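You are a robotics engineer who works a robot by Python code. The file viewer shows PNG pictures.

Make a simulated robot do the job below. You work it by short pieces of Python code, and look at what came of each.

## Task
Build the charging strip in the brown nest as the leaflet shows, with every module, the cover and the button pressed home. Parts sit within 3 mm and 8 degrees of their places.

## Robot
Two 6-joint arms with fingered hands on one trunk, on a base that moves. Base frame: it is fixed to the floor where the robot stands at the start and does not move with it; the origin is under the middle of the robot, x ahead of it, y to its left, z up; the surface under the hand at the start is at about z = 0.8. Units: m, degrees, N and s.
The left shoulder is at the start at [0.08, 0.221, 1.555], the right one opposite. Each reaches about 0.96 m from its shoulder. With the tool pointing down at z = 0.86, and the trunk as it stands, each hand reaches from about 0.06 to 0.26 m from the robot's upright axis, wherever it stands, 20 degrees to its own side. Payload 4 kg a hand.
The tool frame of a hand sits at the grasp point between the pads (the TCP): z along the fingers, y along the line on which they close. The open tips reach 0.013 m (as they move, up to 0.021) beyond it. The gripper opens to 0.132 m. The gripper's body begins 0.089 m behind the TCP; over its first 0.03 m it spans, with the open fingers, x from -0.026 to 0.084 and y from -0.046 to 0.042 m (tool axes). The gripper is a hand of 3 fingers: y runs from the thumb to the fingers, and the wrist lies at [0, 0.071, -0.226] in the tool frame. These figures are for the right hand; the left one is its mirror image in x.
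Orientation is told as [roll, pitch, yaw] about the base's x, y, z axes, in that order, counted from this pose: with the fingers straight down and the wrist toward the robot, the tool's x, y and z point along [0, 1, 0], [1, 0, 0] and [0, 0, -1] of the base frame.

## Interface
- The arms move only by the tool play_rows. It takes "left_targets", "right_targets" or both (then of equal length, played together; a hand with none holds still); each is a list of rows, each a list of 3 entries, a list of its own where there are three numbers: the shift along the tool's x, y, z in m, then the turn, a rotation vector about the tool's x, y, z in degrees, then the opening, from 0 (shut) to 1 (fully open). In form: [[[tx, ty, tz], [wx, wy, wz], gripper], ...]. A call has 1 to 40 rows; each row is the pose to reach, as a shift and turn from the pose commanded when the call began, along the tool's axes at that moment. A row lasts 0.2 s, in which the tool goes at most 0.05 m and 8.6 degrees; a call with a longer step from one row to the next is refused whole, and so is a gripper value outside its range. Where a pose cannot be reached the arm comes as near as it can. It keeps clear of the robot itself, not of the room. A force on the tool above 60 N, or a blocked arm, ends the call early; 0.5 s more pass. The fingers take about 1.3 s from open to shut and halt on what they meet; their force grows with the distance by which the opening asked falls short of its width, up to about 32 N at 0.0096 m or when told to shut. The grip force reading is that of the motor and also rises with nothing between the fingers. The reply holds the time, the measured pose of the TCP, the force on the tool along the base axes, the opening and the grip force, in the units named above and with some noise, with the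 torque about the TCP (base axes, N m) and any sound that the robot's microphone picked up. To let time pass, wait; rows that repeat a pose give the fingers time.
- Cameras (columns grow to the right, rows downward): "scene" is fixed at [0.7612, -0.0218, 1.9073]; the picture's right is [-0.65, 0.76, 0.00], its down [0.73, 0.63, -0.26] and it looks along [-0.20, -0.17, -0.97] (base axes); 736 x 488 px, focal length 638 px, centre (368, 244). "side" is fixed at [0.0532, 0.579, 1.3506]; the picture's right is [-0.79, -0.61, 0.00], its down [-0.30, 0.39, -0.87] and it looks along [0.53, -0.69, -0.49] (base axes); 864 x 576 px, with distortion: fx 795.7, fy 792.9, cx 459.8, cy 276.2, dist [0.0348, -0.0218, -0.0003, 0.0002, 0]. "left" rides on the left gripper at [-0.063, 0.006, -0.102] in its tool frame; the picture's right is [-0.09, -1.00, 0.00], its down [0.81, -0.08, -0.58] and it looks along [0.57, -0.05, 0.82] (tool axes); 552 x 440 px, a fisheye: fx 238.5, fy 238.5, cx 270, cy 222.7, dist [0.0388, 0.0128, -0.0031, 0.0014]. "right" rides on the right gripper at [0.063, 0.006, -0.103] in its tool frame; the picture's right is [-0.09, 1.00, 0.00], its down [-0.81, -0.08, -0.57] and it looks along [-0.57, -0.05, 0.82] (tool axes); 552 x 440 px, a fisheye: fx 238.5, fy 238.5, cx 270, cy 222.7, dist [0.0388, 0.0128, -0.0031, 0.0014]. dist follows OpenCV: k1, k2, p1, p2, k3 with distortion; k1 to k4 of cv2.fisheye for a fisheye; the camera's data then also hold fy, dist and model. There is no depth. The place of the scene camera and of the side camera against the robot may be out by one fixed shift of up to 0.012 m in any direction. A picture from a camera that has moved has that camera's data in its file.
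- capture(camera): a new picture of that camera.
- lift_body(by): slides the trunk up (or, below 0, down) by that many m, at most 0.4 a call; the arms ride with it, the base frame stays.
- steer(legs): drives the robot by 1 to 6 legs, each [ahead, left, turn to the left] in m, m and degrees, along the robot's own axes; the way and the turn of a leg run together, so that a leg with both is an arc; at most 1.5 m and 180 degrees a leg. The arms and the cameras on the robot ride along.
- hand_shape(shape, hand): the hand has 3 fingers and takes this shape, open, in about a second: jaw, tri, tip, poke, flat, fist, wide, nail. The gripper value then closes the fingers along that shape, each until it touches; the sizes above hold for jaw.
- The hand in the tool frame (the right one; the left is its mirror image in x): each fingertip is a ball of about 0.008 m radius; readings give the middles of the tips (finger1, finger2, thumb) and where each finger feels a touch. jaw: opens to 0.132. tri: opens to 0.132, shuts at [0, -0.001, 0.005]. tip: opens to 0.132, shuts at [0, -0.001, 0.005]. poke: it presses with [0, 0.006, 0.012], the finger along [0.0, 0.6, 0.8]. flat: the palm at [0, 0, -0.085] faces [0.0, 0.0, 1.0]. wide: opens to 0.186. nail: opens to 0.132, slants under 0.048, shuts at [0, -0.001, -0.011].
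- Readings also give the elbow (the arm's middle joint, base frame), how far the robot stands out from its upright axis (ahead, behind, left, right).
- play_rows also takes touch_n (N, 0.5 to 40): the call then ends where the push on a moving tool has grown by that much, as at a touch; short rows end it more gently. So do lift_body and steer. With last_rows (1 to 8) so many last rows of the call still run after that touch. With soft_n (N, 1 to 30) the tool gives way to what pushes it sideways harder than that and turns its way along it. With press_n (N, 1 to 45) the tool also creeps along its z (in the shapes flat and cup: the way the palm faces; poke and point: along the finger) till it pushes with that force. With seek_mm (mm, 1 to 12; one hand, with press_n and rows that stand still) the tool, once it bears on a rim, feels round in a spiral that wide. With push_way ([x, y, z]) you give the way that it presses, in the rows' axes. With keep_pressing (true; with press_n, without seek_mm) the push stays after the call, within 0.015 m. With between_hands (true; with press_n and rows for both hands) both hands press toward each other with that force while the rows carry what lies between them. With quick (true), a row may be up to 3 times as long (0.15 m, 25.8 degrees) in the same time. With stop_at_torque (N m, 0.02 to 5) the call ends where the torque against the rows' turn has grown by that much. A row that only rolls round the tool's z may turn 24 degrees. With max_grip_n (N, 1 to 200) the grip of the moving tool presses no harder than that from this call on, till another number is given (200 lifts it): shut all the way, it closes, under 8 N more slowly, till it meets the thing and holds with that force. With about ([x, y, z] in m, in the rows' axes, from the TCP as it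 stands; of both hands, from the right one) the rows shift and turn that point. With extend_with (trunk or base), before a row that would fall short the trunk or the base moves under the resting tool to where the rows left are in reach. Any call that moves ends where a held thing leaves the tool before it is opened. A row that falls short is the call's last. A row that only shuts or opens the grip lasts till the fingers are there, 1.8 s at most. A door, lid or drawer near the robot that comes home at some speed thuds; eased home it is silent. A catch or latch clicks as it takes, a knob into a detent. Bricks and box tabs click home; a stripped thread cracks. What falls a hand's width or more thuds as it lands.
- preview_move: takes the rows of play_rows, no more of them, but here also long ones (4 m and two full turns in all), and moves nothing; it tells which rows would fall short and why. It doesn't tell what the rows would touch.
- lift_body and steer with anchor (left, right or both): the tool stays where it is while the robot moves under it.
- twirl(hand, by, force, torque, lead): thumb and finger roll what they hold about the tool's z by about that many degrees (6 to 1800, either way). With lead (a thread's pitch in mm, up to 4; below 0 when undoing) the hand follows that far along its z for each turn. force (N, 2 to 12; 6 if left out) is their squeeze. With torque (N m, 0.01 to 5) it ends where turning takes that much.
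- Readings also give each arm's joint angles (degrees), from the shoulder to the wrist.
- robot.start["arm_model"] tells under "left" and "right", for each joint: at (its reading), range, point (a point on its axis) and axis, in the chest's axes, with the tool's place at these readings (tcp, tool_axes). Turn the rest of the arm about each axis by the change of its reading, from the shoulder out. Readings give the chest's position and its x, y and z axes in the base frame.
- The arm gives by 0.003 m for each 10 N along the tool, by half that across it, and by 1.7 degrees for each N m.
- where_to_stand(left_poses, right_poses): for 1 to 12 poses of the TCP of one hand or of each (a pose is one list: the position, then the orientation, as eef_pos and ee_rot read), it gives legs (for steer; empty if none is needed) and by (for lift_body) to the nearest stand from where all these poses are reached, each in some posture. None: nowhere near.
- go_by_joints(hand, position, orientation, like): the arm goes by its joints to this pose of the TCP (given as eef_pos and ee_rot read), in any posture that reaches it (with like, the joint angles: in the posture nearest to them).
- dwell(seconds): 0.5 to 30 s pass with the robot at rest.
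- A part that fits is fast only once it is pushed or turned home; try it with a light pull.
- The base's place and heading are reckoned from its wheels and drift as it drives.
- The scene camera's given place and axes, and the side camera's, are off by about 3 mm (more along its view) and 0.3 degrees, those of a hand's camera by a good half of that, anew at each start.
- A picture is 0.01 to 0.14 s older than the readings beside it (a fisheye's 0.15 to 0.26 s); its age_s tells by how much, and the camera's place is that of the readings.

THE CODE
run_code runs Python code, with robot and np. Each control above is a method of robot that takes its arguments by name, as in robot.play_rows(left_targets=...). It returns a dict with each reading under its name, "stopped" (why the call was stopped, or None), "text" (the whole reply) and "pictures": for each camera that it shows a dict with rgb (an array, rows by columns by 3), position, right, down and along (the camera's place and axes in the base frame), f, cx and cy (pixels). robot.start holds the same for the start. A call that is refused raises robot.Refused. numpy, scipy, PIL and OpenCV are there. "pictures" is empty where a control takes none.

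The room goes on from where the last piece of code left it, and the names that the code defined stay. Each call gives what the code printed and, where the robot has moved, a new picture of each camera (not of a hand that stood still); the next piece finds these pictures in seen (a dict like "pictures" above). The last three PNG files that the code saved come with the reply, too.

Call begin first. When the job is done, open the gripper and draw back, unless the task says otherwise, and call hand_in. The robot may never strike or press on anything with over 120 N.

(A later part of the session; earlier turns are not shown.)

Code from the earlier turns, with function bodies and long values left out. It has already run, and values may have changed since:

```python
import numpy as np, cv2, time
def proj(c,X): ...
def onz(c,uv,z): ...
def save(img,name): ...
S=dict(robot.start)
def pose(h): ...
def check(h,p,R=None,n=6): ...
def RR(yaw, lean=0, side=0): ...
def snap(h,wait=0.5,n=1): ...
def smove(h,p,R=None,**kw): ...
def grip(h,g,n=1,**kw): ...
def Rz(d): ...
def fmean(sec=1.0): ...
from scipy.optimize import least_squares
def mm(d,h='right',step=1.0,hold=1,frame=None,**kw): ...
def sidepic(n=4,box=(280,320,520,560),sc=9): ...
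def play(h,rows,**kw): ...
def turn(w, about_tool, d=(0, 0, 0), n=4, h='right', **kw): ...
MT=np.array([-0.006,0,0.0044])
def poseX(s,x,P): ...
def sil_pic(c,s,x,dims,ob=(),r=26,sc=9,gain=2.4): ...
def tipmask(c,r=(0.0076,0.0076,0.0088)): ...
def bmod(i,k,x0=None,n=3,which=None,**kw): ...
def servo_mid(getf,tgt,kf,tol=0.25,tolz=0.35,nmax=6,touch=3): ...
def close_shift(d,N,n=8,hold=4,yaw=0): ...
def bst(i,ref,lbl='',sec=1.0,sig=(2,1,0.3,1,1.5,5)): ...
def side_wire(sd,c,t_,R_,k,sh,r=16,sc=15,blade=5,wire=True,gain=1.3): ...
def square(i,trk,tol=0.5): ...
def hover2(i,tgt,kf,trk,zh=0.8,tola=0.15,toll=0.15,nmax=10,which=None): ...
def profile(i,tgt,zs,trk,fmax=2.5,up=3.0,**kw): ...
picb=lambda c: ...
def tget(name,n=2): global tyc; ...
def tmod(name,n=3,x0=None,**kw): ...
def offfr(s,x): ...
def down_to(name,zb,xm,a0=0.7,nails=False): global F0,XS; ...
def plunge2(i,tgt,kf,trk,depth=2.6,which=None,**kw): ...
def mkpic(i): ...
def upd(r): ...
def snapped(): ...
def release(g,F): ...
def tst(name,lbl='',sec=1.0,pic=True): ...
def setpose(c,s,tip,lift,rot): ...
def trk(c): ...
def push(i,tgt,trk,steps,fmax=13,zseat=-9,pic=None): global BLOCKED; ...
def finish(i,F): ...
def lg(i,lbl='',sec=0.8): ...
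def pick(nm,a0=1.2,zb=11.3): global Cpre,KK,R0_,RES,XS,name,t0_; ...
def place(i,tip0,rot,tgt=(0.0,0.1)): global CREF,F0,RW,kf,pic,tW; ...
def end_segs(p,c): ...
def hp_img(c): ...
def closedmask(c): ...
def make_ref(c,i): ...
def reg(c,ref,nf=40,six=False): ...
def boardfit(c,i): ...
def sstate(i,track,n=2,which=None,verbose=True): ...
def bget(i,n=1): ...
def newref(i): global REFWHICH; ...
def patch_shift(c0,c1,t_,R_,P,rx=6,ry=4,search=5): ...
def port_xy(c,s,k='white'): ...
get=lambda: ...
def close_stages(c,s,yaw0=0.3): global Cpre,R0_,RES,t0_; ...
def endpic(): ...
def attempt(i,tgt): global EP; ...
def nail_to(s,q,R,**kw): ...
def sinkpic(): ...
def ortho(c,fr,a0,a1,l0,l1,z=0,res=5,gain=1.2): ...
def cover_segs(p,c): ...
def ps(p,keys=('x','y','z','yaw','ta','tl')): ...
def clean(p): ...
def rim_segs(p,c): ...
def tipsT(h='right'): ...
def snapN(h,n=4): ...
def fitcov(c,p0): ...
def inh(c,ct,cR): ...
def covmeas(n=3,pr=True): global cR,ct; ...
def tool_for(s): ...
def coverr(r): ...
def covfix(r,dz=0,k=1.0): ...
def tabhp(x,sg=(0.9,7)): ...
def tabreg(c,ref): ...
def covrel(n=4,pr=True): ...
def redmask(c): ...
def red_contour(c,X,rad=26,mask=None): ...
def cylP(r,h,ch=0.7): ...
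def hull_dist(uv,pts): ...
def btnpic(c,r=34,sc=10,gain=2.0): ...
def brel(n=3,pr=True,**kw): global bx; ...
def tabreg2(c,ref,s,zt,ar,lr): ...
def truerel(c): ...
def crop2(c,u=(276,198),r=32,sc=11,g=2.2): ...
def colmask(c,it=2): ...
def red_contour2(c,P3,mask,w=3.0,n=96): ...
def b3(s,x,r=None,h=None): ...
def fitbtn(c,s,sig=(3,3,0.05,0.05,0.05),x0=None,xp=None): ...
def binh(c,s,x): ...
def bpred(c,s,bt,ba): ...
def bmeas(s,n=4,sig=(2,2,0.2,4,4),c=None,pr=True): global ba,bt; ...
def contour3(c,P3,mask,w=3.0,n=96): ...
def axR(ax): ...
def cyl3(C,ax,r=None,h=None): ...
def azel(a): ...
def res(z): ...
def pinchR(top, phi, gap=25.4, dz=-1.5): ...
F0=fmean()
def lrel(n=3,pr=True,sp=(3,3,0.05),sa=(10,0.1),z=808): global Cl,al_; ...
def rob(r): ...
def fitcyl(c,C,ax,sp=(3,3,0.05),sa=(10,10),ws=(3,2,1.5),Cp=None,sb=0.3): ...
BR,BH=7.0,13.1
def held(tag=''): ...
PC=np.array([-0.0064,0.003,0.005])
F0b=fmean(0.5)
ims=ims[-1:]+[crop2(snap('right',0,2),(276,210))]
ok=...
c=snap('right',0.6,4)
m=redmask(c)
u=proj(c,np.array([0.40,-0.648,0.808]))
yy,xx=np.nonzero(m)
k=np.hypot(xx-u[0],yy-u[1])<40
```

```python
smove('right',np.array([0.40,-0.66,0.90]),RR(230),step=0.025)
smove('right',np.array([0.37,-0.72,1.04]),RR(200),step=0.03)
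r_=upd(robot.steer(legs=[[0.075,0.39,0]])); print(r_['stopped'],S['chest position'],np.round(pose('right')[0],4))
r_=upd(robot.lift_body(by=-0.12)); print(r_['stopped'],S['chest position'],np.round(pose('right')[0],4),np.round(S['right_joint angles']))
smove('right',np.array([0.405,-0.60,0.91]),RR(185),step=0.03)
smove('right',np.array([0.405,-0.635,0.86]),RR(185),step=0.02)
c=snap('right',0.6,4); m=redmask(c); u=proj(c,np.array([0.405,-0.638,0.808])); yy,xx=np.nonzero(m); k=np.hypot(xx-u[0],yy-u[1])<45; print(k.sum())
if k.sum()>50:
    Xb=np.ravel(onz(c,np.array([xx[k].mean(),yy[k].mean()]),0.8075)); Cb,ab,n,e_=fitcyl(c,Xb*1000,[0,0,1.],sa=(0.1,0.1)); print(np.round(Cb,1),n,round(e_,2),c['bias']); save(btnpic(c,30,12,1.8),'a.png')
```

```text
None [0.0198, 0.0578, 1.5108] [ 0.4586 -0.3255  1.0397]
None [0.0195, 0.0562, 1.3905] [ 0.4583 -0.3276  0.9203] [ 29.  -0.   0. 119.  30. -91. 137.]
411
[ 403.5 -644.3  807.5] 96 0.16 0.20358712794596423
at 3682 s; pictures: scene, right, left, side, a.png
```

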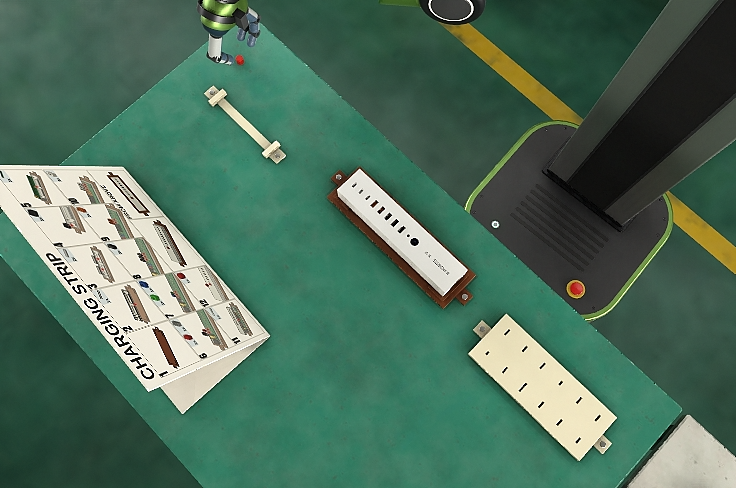

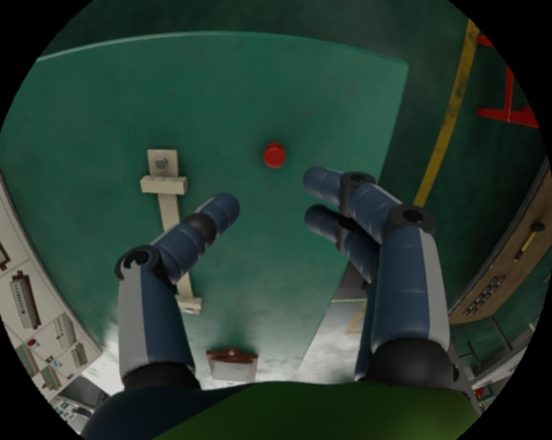

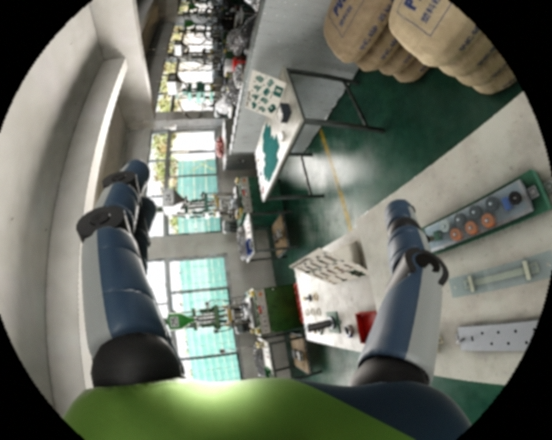

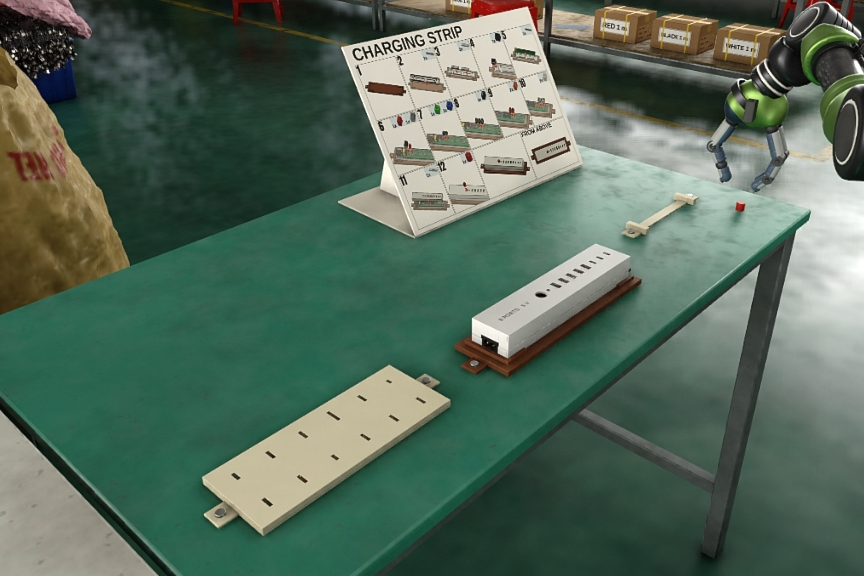

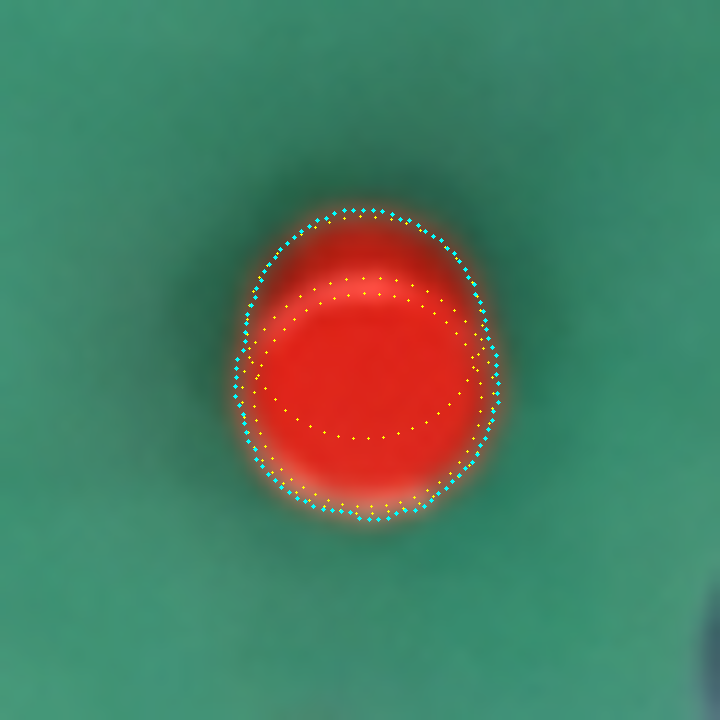

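```python
Rs=Rz(250); R=pinchR(Rs[:,0],0,dz=-1.5); grip('right',0.14,n=2,max_grip_n=6); F0=fmean()
def urel(n=3,pr=True,sp=(3,3,0.05),sa=(0.1,0.1),z=807.5):
    global Cb,ab
    c=snap('right',0.5,n); C0=Cb.copy()
    if z: C0[2]=z
    Cb,ab,n_,e_=fitcyl(c,C0,[0,0,1.],sp=sp,sa=sa); q=Rs.T@((c['tp']+c['tR']@MT)*1000-Cb)+[0,0,BH/2]; F=Rs.T@(fmean(0.6)-F0)
    if pr: print('btn',np.round(Cb,1),np.round(np.degrees(Rs.T@ab)[:2],1),n_,round(e_,2),'mid rel',np.round(q,2),'F',np.round(F,1),S.get('right_touch'),S['right_opening'])
    return c,q,F
tg=np.array([0.0,0.8])
smove('right',(Cb+Rs@[tg[0],tg[1],24])/1000-R@MT,R,step=0.008,touch_n=2); c,q,F=urel()
mm([tg[0]-q[0],tg[1]-q[1],-9],step=2,touch_n=1.5); c,q,F=urel()
mm([0.8*(tg[0]-q[0]),0.8*(tg[1]-q[1]),13.3-q[2]],step=1.0,touch_n=1.5); c,q,F=urel(); UP=[]
for i in range(9):
    mm([0.4*(tg[0]-q[0]),0.4*(tg[1]-q[1]),-0.55],step=0.3); c,q,F=urel(3); UP.append((c,F[2]))
    if F[2]>0.7: break
save(btnpic(c,44,9,1.8),'a.png')
```

```text
btn [ 403.1 -644.2  807.5] [-0.  0.] 96 0.14 mid rel [ 0.78  1.   32.21] F [ 0.3 -0.1 -0. ] None 0.0183
btn [ 403.7 -644.   807.5] [-0.  0.] 96 0.25 mid rel [ 0.24  0.31 22.4 ] F [ 0.  0. -0.] None 0.0183
btn [ 403.8 -645.4  807.5] [-0.  0.] 96 0.21 mid rel [-1.15  0.92 11.61] F [ 0.1 -0.4  0.2] None 0.0183
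btn [ 404.  -644.6  807.5] [-0.  0.] 96 0.2 mid rel [-0.24  0.83 11.79] F [-0.3 -0.2  0.2] None 0.0183
btn [ 402.9 -645.1  807.5] [-0. -0.] 96 0.18 mid rel [ 0.13  0.47 11.1 ] F [ 0.3  0.  -0.1] None 0.0183
btn [ 403.7 -644.5  807.5] [-0.  0.] 96 0.19 mid rel [-0.05  1.34 10.5 ] F [-0.1 -0.1  0.4] [None, None, [0.0051, -0.0197, 0.0146]] 0.0182
btn [ 403.6 -644.4  807.5] [-0.  0.] 96 0.24 mid rel [ 0.1   1.35 10.5 ] F [-0.  -0.7  1.2] [None, None, [0.0051, -0.02, 0.0158]] 0.0168
at 3701 s; pictures: scene, right, side, a.png
```

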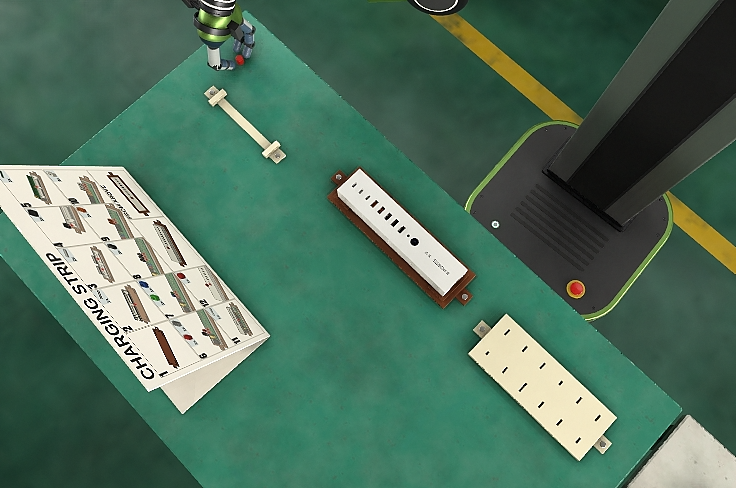

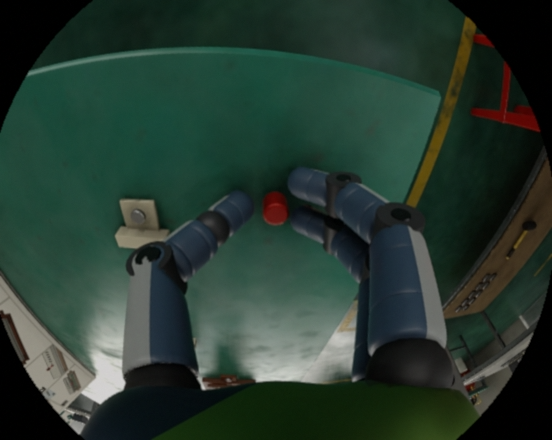

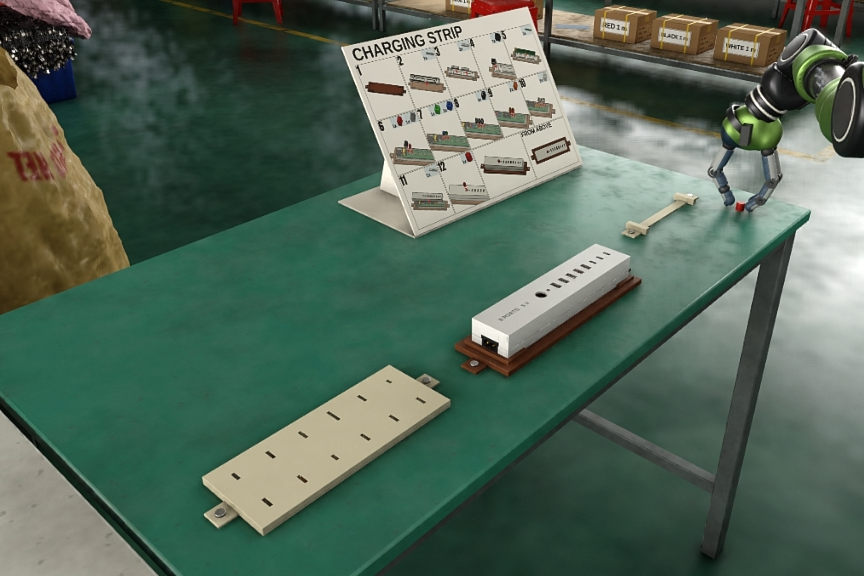

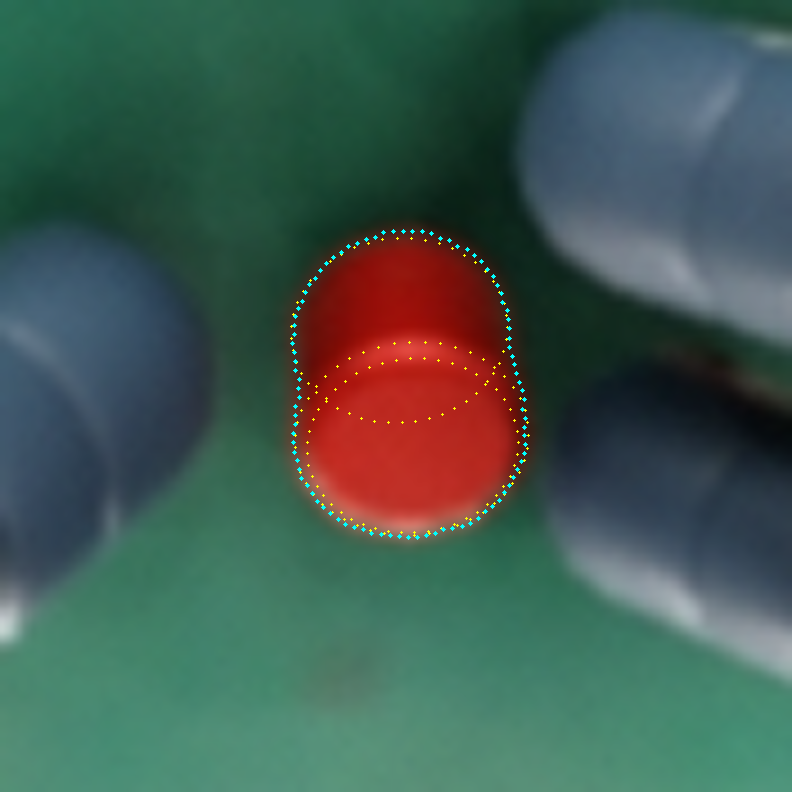

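```python
CB0=UP[-2][0]; sb_=dict(x=Cb[0],y=Cb[1],z=801.0,yaw=5,ta=0,tl=0)
def truedz(c):
    t=tabreg2(c,CB0,sb_,0,(-55,100),(-75,-14)); return round(float(((c['tp']+c['tR']@MT)-(CB0['tp']+CB0['tR']@MT))[2]*1000-t[2]),2),t[4]
print([truedz(u[0]) for u in UP])
tg=np.array([0.0,-0.6]); dz=0
mm([tg[0]-q[0],0.8*(tg[1]-q[1]),1.2],step=0.4)
for i in range(5):
    c,q,F=urel(3); dz=truedz(c)[0]; print('   true rise',dz)
    if abs(dz-0.7)<0.25 and np.abs(q[:2]-tg).max()<0.55: break
    mm([0.5*(tg[0]-q[0]),0.5*(tg[1]-q[1]),0.6*(0.7-dz)],step=0.3)
print(np.round(np.array(S['right_fingertips'])*1000,1).tolist())
```

```text
[(0.79, np.float64(0.88)), (0.02, np.float64(0.86)), (0.0, np.float64(1.0)), (-0.29, np.float64(0.79))]
btn [ 404.4 -644.8  807.5] [-0.  0.] 96 0.22 mid rel [ 0.29 -0.35 12.01] F [ 0.   0.1 -0.1] None 0.0189
   true rise 0.21
btn [ 404.6 -644.8  807.5] [-0.  0.] 96 0.2 mid rel [-1.36 -1.31 11.2 ] F [-0.3  0.2  0.1] None 0.0189
   true rise 0.05
btn [ 403.3 -644.4  807.5] [-0.  0.] 96 0.24 mid rel [-0.1  -0.08 12.1 ] F [-0.  -0.1  0.2] None 0.0189
   true rise 0.51
[[11.7, 17.4, 4.9], [-11.2, 17.2, 5.5], [0.4, -18.4, 3.9]]
at 3707 s; pictures: scene, side
```

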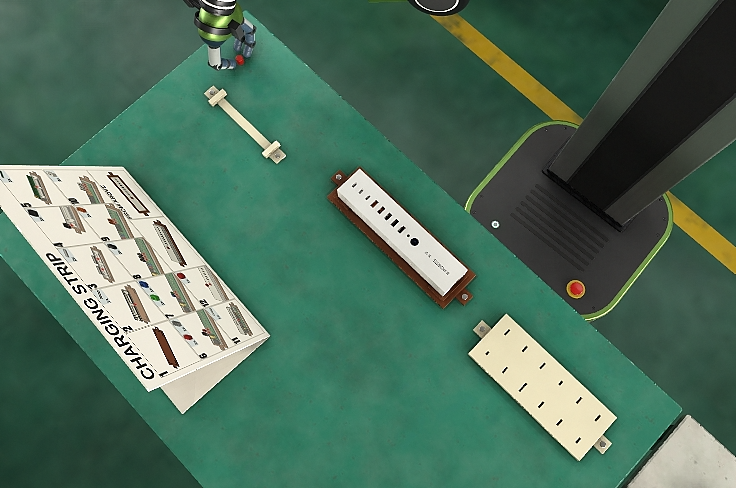

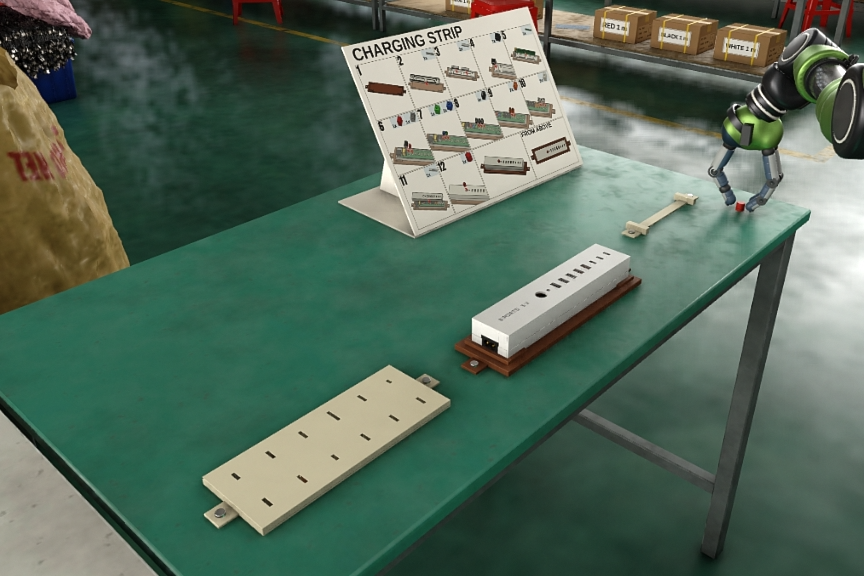

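```python
def urel2(n=3,sa=(0.1,0.1),pr=True):
    global Cb,ab
    c=snap('right',0.5,n); dz=truedz(c)[0]; M=(c['tp']+c['tR']@MT)*1000; C0=Cb.copy(); C0[2]=M[2]-10.6-dz+BH/2
    Cb,ab,n_,e_=fitcyl(c,C0,[0,0,1.],sp=(3,3,0.05),sa=sa); q=Rs.T@(M-Cb)+[0,0,BH/2]; T_=np.array(S['right_fingertips'])*1000
    if pr: print('tilt',np.round(np.degrees(Rs.T@ab)[:2],1),n_,round(e_,2),'mid rel',np.round(q,2),S.get('right_touch'),S['right_opening'],S['right_grasp_force'],np.round(T_,1).tolist())
    return c,q
c,q=urel2()
for i in range(3):
    if abs(q[0]-tg[0])<0.4 and abs(q[1]-tg[1])<0.6 and abs(q[2]-11.3)<0.3: break
    mm([0.6*(tg[0]-q[0]),0.6*(tg[1]-q[1]),0.6*(11.3-q[2])],step=0.3); c,q=urel2()
CU0=c; qU0=q; ims=[btnpic(c,30,8,2.2)]
for g in (0.10,0.072):
    grip('right',g,n=2,max_grip_n=7); c,q=urel2(sa=(4,4)); ims.append(btnpic(c,30,8,2.2))
save(np.hstack(ims),'a.png')
```

```text
tilt [-0.  0.] 96 0.26 mid rel [-0.56 -0.39 11.23] None 0.0189 0.1 [[11.7, 17.4, 4.9], [-11.2, 17.2, 5.5], [0.4, -18.4, 3.9]]
tilt [-0.  0.] 95 0.26 mid rel [-0.3  -0.81 11.47] None 0.0189 0.1 [[11.7, 17.4, 4.9], [-11.2, 17.2, 5.5], [0.4, -18.4, 3.9]]
tilt [-3.8 -0.6] 95 0.27 mid rel [ 0.01  0.09 12.36] None 0.0133 0.1 [[12.2, 13.6, 5.1], [-12.5, 13.7, 5.7], [0.6, -15.7, 4.2]]
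tilt [-1.9 -0. ] 37 0.14 mid rel [-0.68  1.04 12.25] None 0.0094 2.7 [[12.1, 8.5, 3.7], [-11.8, 14.3, 4.6], [0.0, -12.0, 2.9]]
at 3712 s; pictures: scene, right, side, a.png
```

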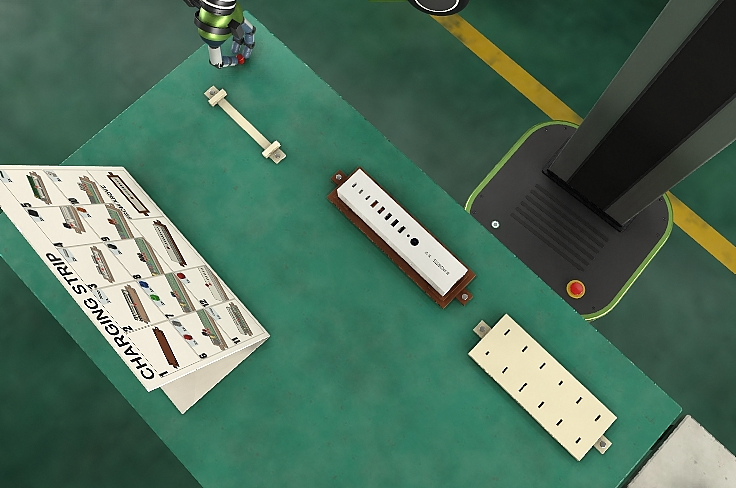

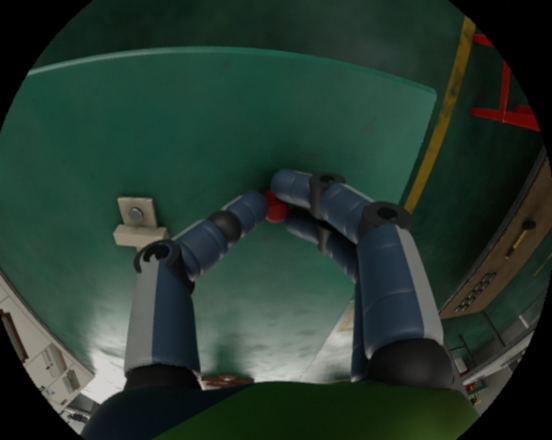

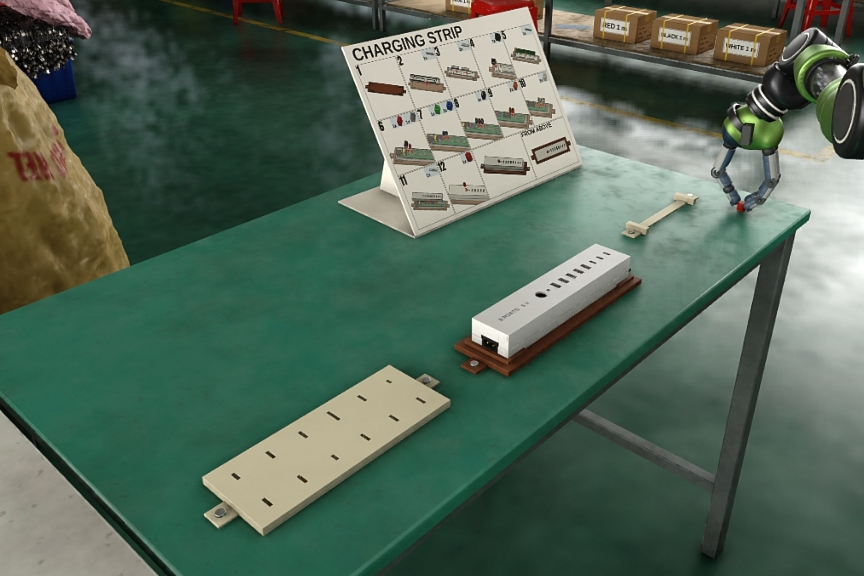

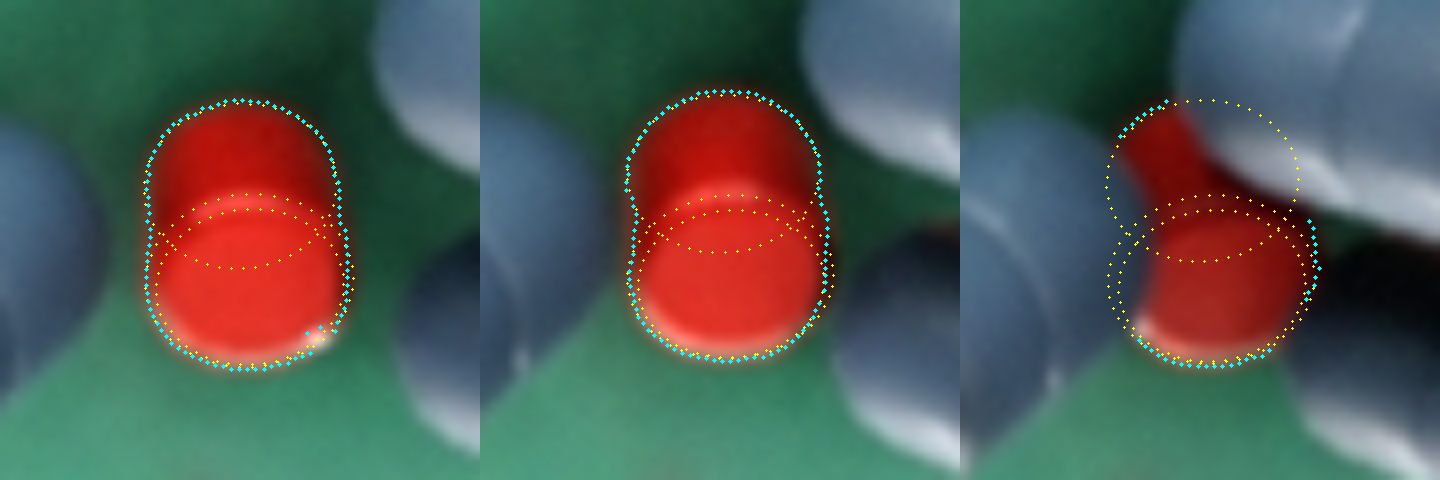

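```python
ims=[]
for i in range(4):
    mm([0,0,np.clip(0.8*(11.2-q[2]),-0.9,0)],step=0.3); F=Rs.T@(fmean(0.6)-F0); c,q=urel2(sa=(4,4)); print('   F',np.round(F,1)); ims.append(btnpic(c,30,8,2.4))
    if q[2]<11.55 or F[2]>3: break
save(np.hstack(ims[-3:]),'a.png')
```

```text
tilt [-2.7  0.2] 55 0.17 mid rel [-0.31  0.4  11.75] None 0.0088 0.8 [[11.3, 12.2, 5.0], [-11.8, 14.3, 4.6], [0.0, -12.9, 4.4]]
   F [-0.2  0.1  0.8]
tilt [-3.   0.1] 53 0.19 mid rel [-0.39  0.37 11.62] None 0.0088 1.0 [[11.3, 12.2, 5.0], [-11.8, 14.3, 4.6], [0.0, -12.9, 4.4]]
   F [-0.2  0.2  0.8]
tilt [-3.   0.1] 53 0.15 mid rel [-0.28  0.46 11.84] None 0.0088 0.4 [[11.3, 12.2, 5.0], [-11.8, 14.3, 4.6], [0.0, -12.9, 4.4]]
   F [-0.3 -0.   0.8]
tilt [-3.5 -0.2] 53 0.15 mid rel [-0.32  0.56 10.81] None 0.0088 0.3 [[11.3, 12.2, 5.0], [-11.8, 14.3, 4.6], [0.0, -12.9, 4.4]]
   F [-0.2 -0.1  1.3]
at 3720 s; pictures: scene, side, a.png
```

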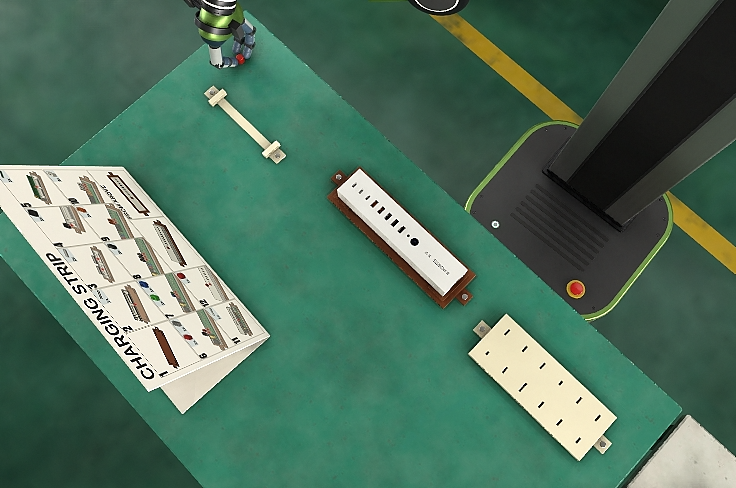

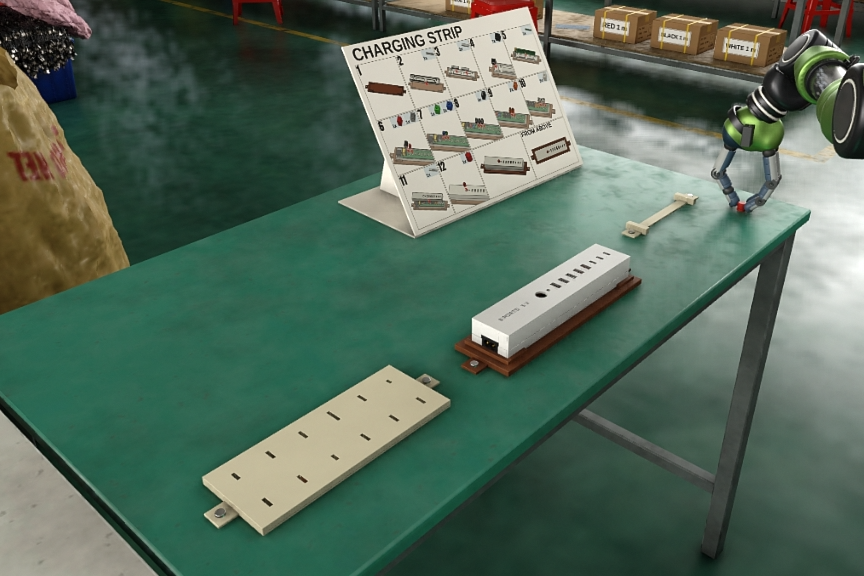

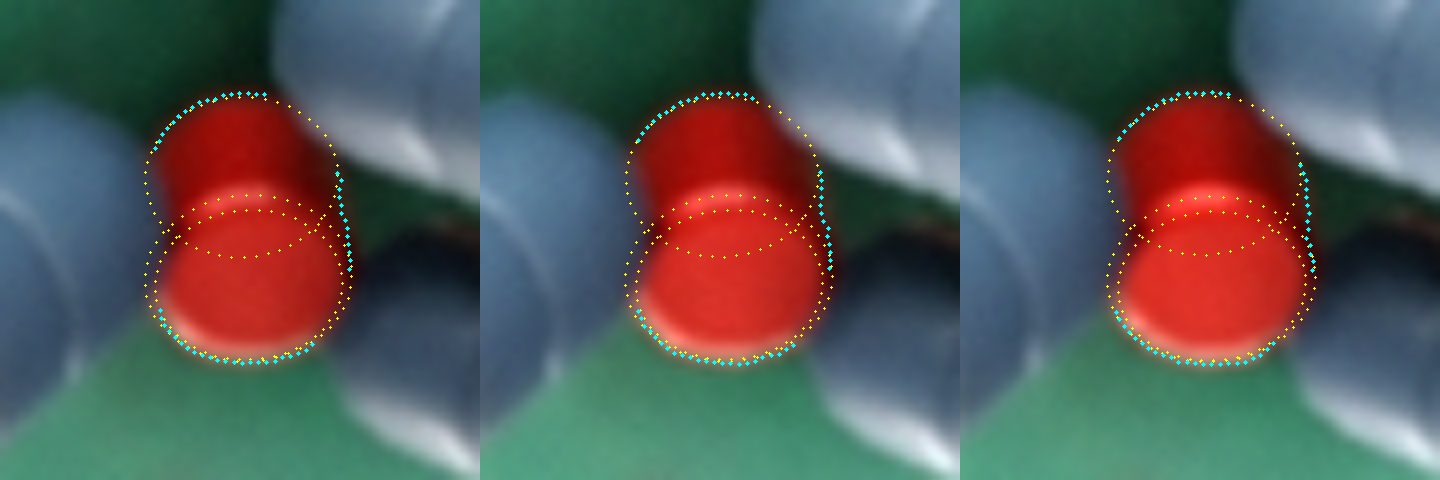

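```python
VV=[u[0] for u in UP[:3]]+[CU0]; ZZ=[(v['tp']+v['tR']@MT)[2]*1000-10.6-truedz(v)[0] for v in VV]
def res(z): return np.concatenate([(hull_dist(proj(v,cyl3(np.r_[z[3+2*i:5+2*i],ZZ[i]+z[1]/2],[0,0,1.],z[0],z[1])),v['bpts'])-z[2])/0.25 for i,v in enumerate(VV)]+[[z[2]/0.05]])
so=least_squares(res,np.r_[7,13.5,0,np.tile(Cb[:2],4)],loss='soft_l1'); print(np.round(so.x[:3],2))
BR,BH=so.x[:2]
def regrip():
    Rc=pose('right')[1]; v=Rc.T@np.array([0,0,0.001])
    play('right',[[[0,0,0],[0,0,0],0.10],[[0,0,0],[0,0,0],0.10]]+[[list(map(float,v*z)),[0,0,0],0.10] for z in (0.5,1.0,1.3,1.3)],max_grip_n=7)
regrip(); c,q=urel2(sa=(4,4))
save(btnpic(c,30,12,2.4),'a.png')
```

```text
[ 6.86 14.1   0.02]
tilt [-2.7  0. ] 76 0.1 mid rel [-0.67 -0.42 11.5 ] None 0.0115 0.0 [[12.4, 14.2, 5.1], [-12.0, 15.0, 5.6], [-0.2, -14.9, 3.9]]
at 3723 s; pictures: scene, side, a.png
```

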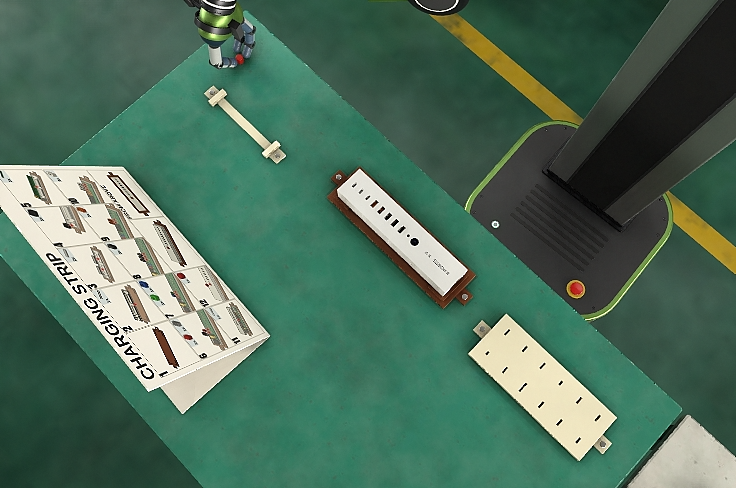

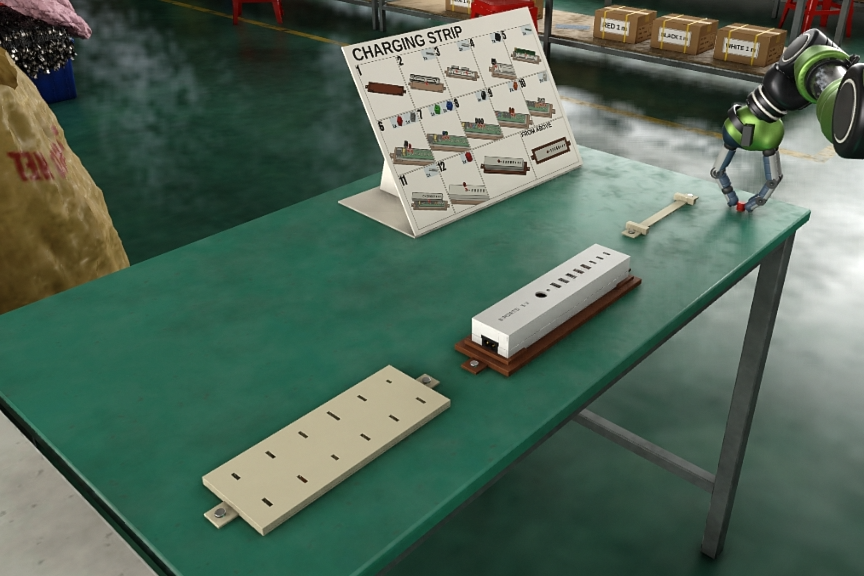

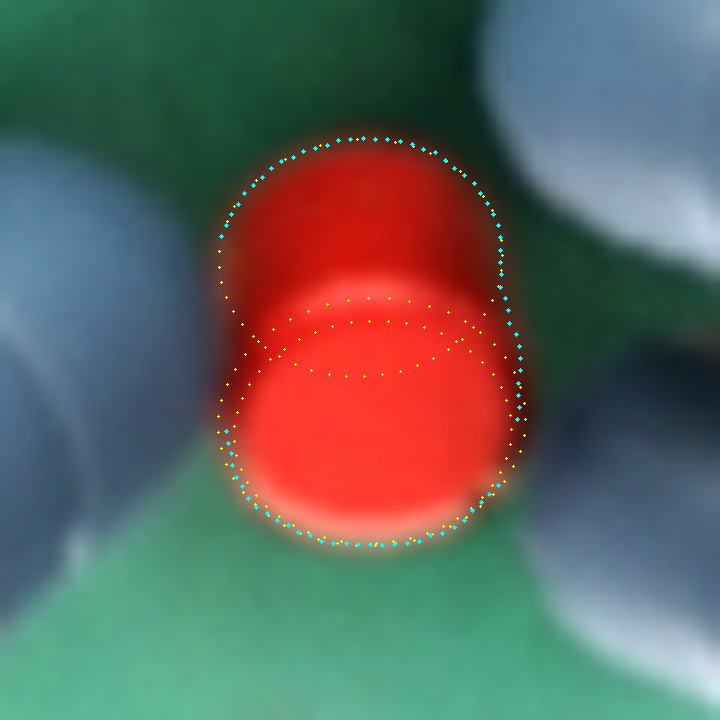

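```python
BR,BH=6.9,13.6; CU1=c
M=(c['tp']+c['tR']@MT)*1000; C0=Cb.copy(); C0[2]=M[2]-11.5+BH/2; Cu,au,n_,e_=fitcyl(CU1,C0,[0,0,1.],sa=(5,5)); print('zero-tilt reading',np.round(np.degrees(Rs.T@au)[:2],1),np.round(Rs.T@(M-Cu),2))
grip('right',0.04,n=3,max_grip_n=6.5); held('closed'); c,q=urel2(sa=(5,5)); print('F',np.round(Rs.T@(fmean(0.6)-F0),1)); held()
save(np.hstack([btnpic(CU1,30,11,2.4),btnpic(c,30,11,2.4)]),'a.png')
```

```text
zero-tilt reading [-3.8 -0.6] [-0.46 -0.35  4.7 ]
closed held gap 26.4 [None, [-8.8, 7.5, 4.1], [-3.3, -3.3, 4.4]] 6.3 [[-11.2, 13.0, 5.2], [-0.6, -11.1, 2.8]]
tilt [ 0.1 -2.4] 36 0.08 mid rel [-1.04  1.31 11.26] None 0.0083 6.6 [[11.5, 6.7, 3.6], [-11.2, 13.0, 5.2], [-0.6, -11.1, 2.8]]
F [ 0.1 -0.2  0.4]
 held gap 26.4 [None, [-8.1, 8.2, 5.5], [-2.0, -4.0, 3.2]] 6.4 [[-11.2, 13.0, 5.2], [-0.6, -11.1, 2.8]]
at 3725 s; pictures: scene, right, side, a.png
```

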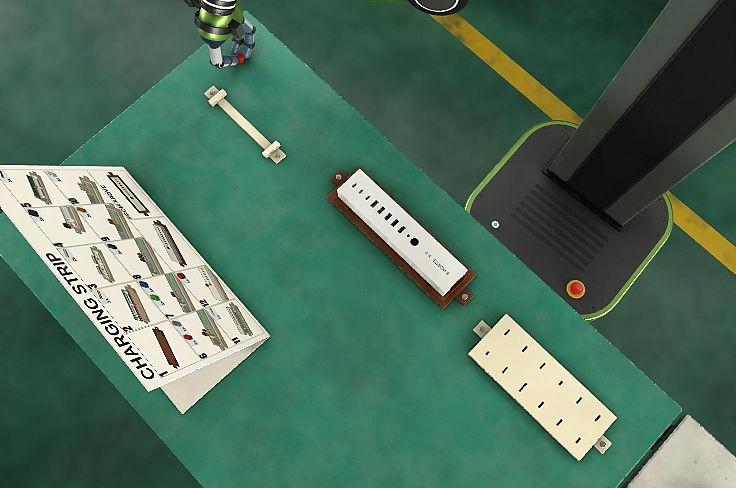

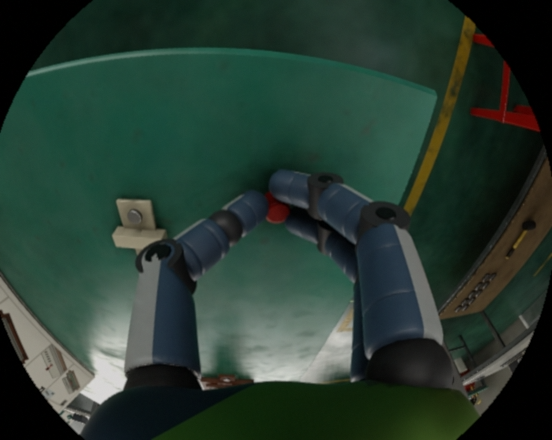

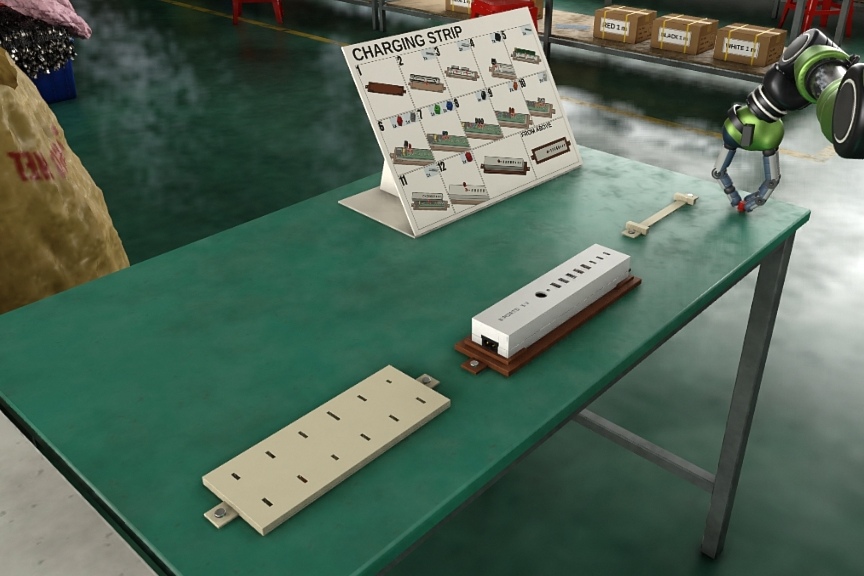

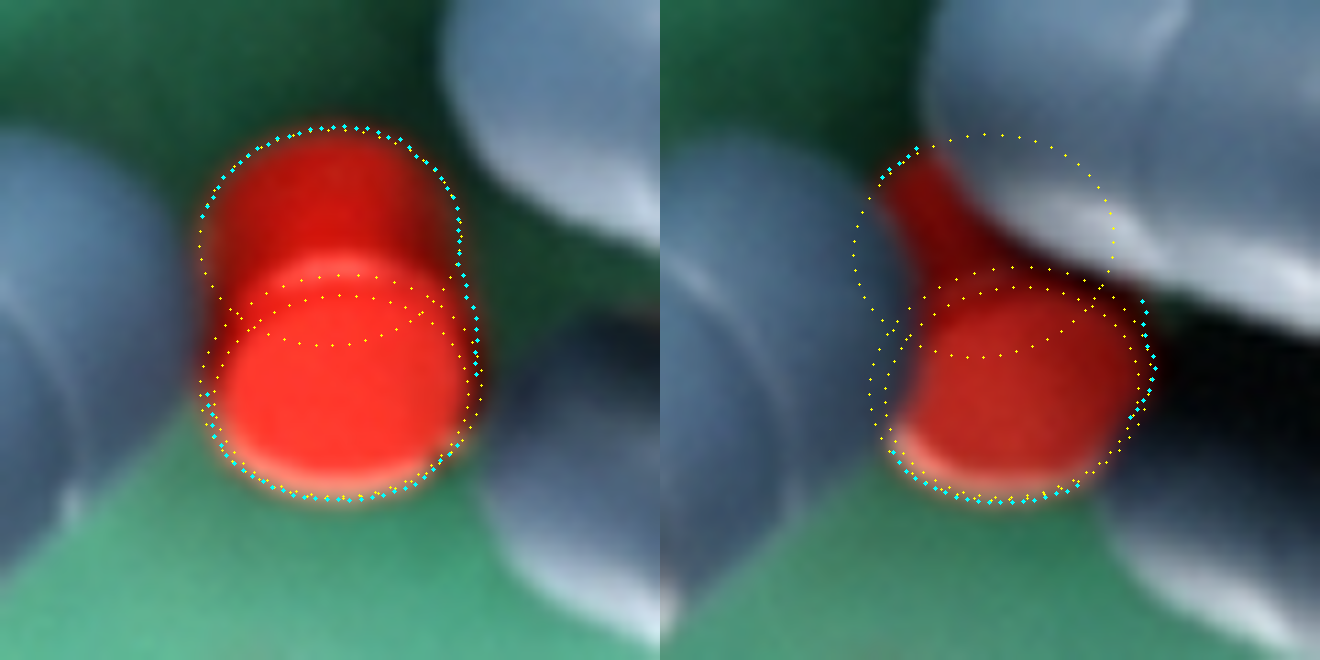

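```python
CG=[c]; ims=[crop2(c,(276,206),28,9,2.4)]
r_=mm([0,0,3],step=0.6); ok=held('lifted'); CG.append(snap('right',0.5,4)); ims.append(crop2(CG[-1],(276,206),28,9,2.4))
if ok:
    for d in ([-20,0,0],[0,15,0],[20,-15,0]):
        r_=mm(d,step=6,hold=0); ok=held('moved')
        if not ok or r_.get('stopped'): break
    fmean(3); CG.append(snap('right',0.5,4)); ims.append(crop2(CG[-1],(276,206),28,9,2.4)); held('after wait')
save(np.hstack(ims),'a.png')
```

```text
lifted held gap 26.4 [None, [-7.6, 7.6, 3.8], [-2.7, -4.8, 3.4]] 6.6 [[-11.2, 13.0, 5.2], [-0.6, -11.1, 2.8]]
moved held gap 26.4 [None, [-9.3, 8.1, 4.1], [-2.5, -5.6, 4.2]] 6.7 [[-11.2, 13.0, 5.2], [-0.6, -11.1, 2.8]]
moved held gap 26.4 [None, [-8.0, 7.1, 3.9], [-3.0, -5.3, 4.2]] 6.8 [[-12.3, 12.0, 3.6], [-0.2, -11.5, 4.0]]
moved held gap 26.4 [None, [-7.2, 7.4, 3.9], [-2.8, -4.6, 4.0]] 6.5 [[-12.3, 12.0, 3.6], [-0.2, -11.5, 4.0]]
after wait NOT HELD gap 24.5 None 2.7 [[-11.8, 12.2, 6.3], [-0.2, -9.2, 3.8]]
at 3735 s; pictures: scene, right, side, a.png
```

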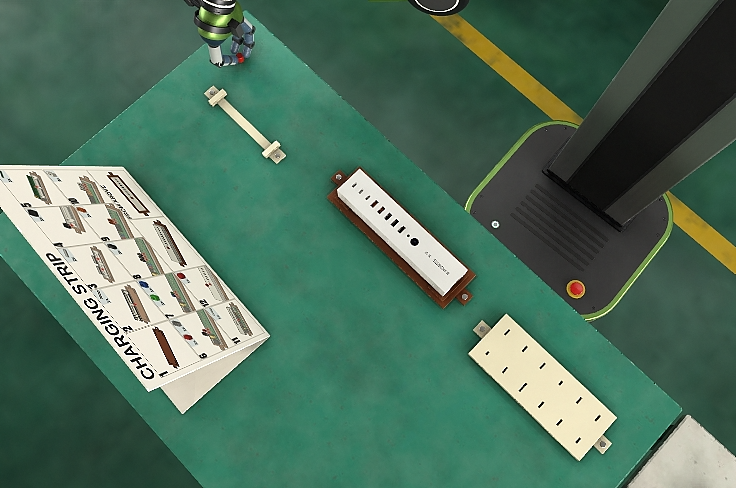

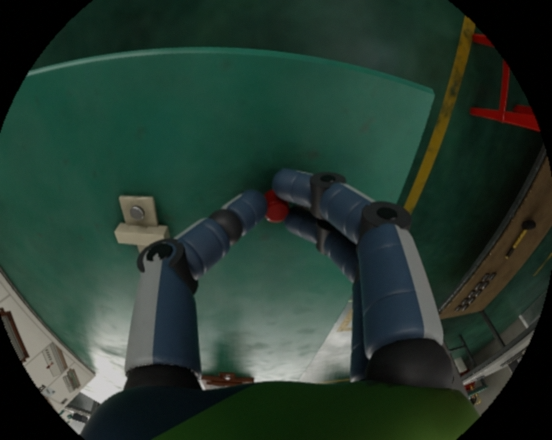

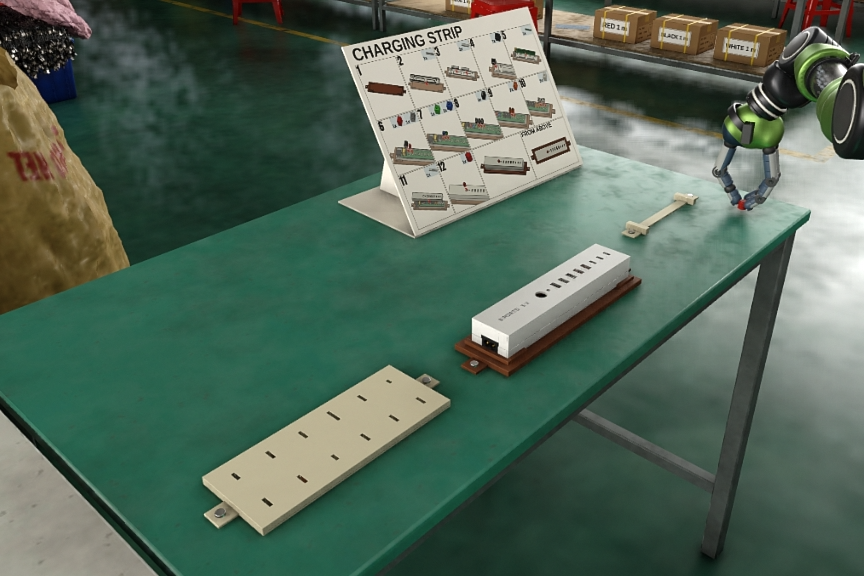

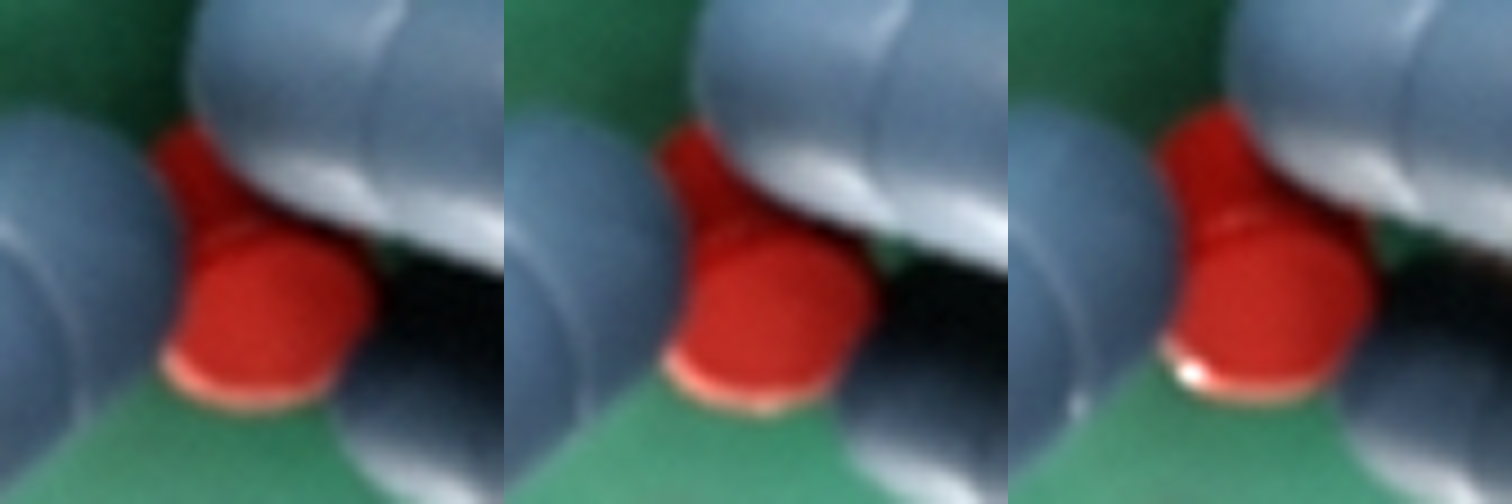

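```python
c,q=None,None
print(truedz(CG[-1]),S['right_opening'],S['right_grasp_force'])
dz=truedz(CG[-1])[0]
mm([0,0,-(dz-1.6)],step=0.4)
for i in range(5):
    F=Rs.T@(fmean(0.6)-F0); c=snap('right',0.5,3); dz=truedz(c)[0]; print('height',10.6+dz,'F',np.round(F,1),S['right_grasp_force'],S.get('right_touch'))
    if dz<1.15 or F[2]>2.5: break
    mm([0,0,-0.35],step=0.2)
c,q=urel2(sa=(5,5))
save(np.hstack([btnpic(c,30,11,2.4)]),'a.png')
```

```text
(3.59, np.float64(0.61)) 0.0054 2.7
height 12.41 F [-0.2 -0.4  0. ] 3.3 None
height 12.26 F [-0.1 -0.6  0.3] 3.2 None
height 12.28 F [0.2 0.1 0.1] 3.2 None
height 11.57 F [-0.1 -0.4  0.3] 3.0 None
tilt [-0.8 -1. ] 40 0.13 mid rel [-1.12  0.7  11.51] None 0.0065 3.0 [[12.1, 8.9, 3.8], [-11.5, 13.4, 5.6], [-0.4, -12.8, 4.0]]
at 3743 s; pictures: scene, side, a.png
```

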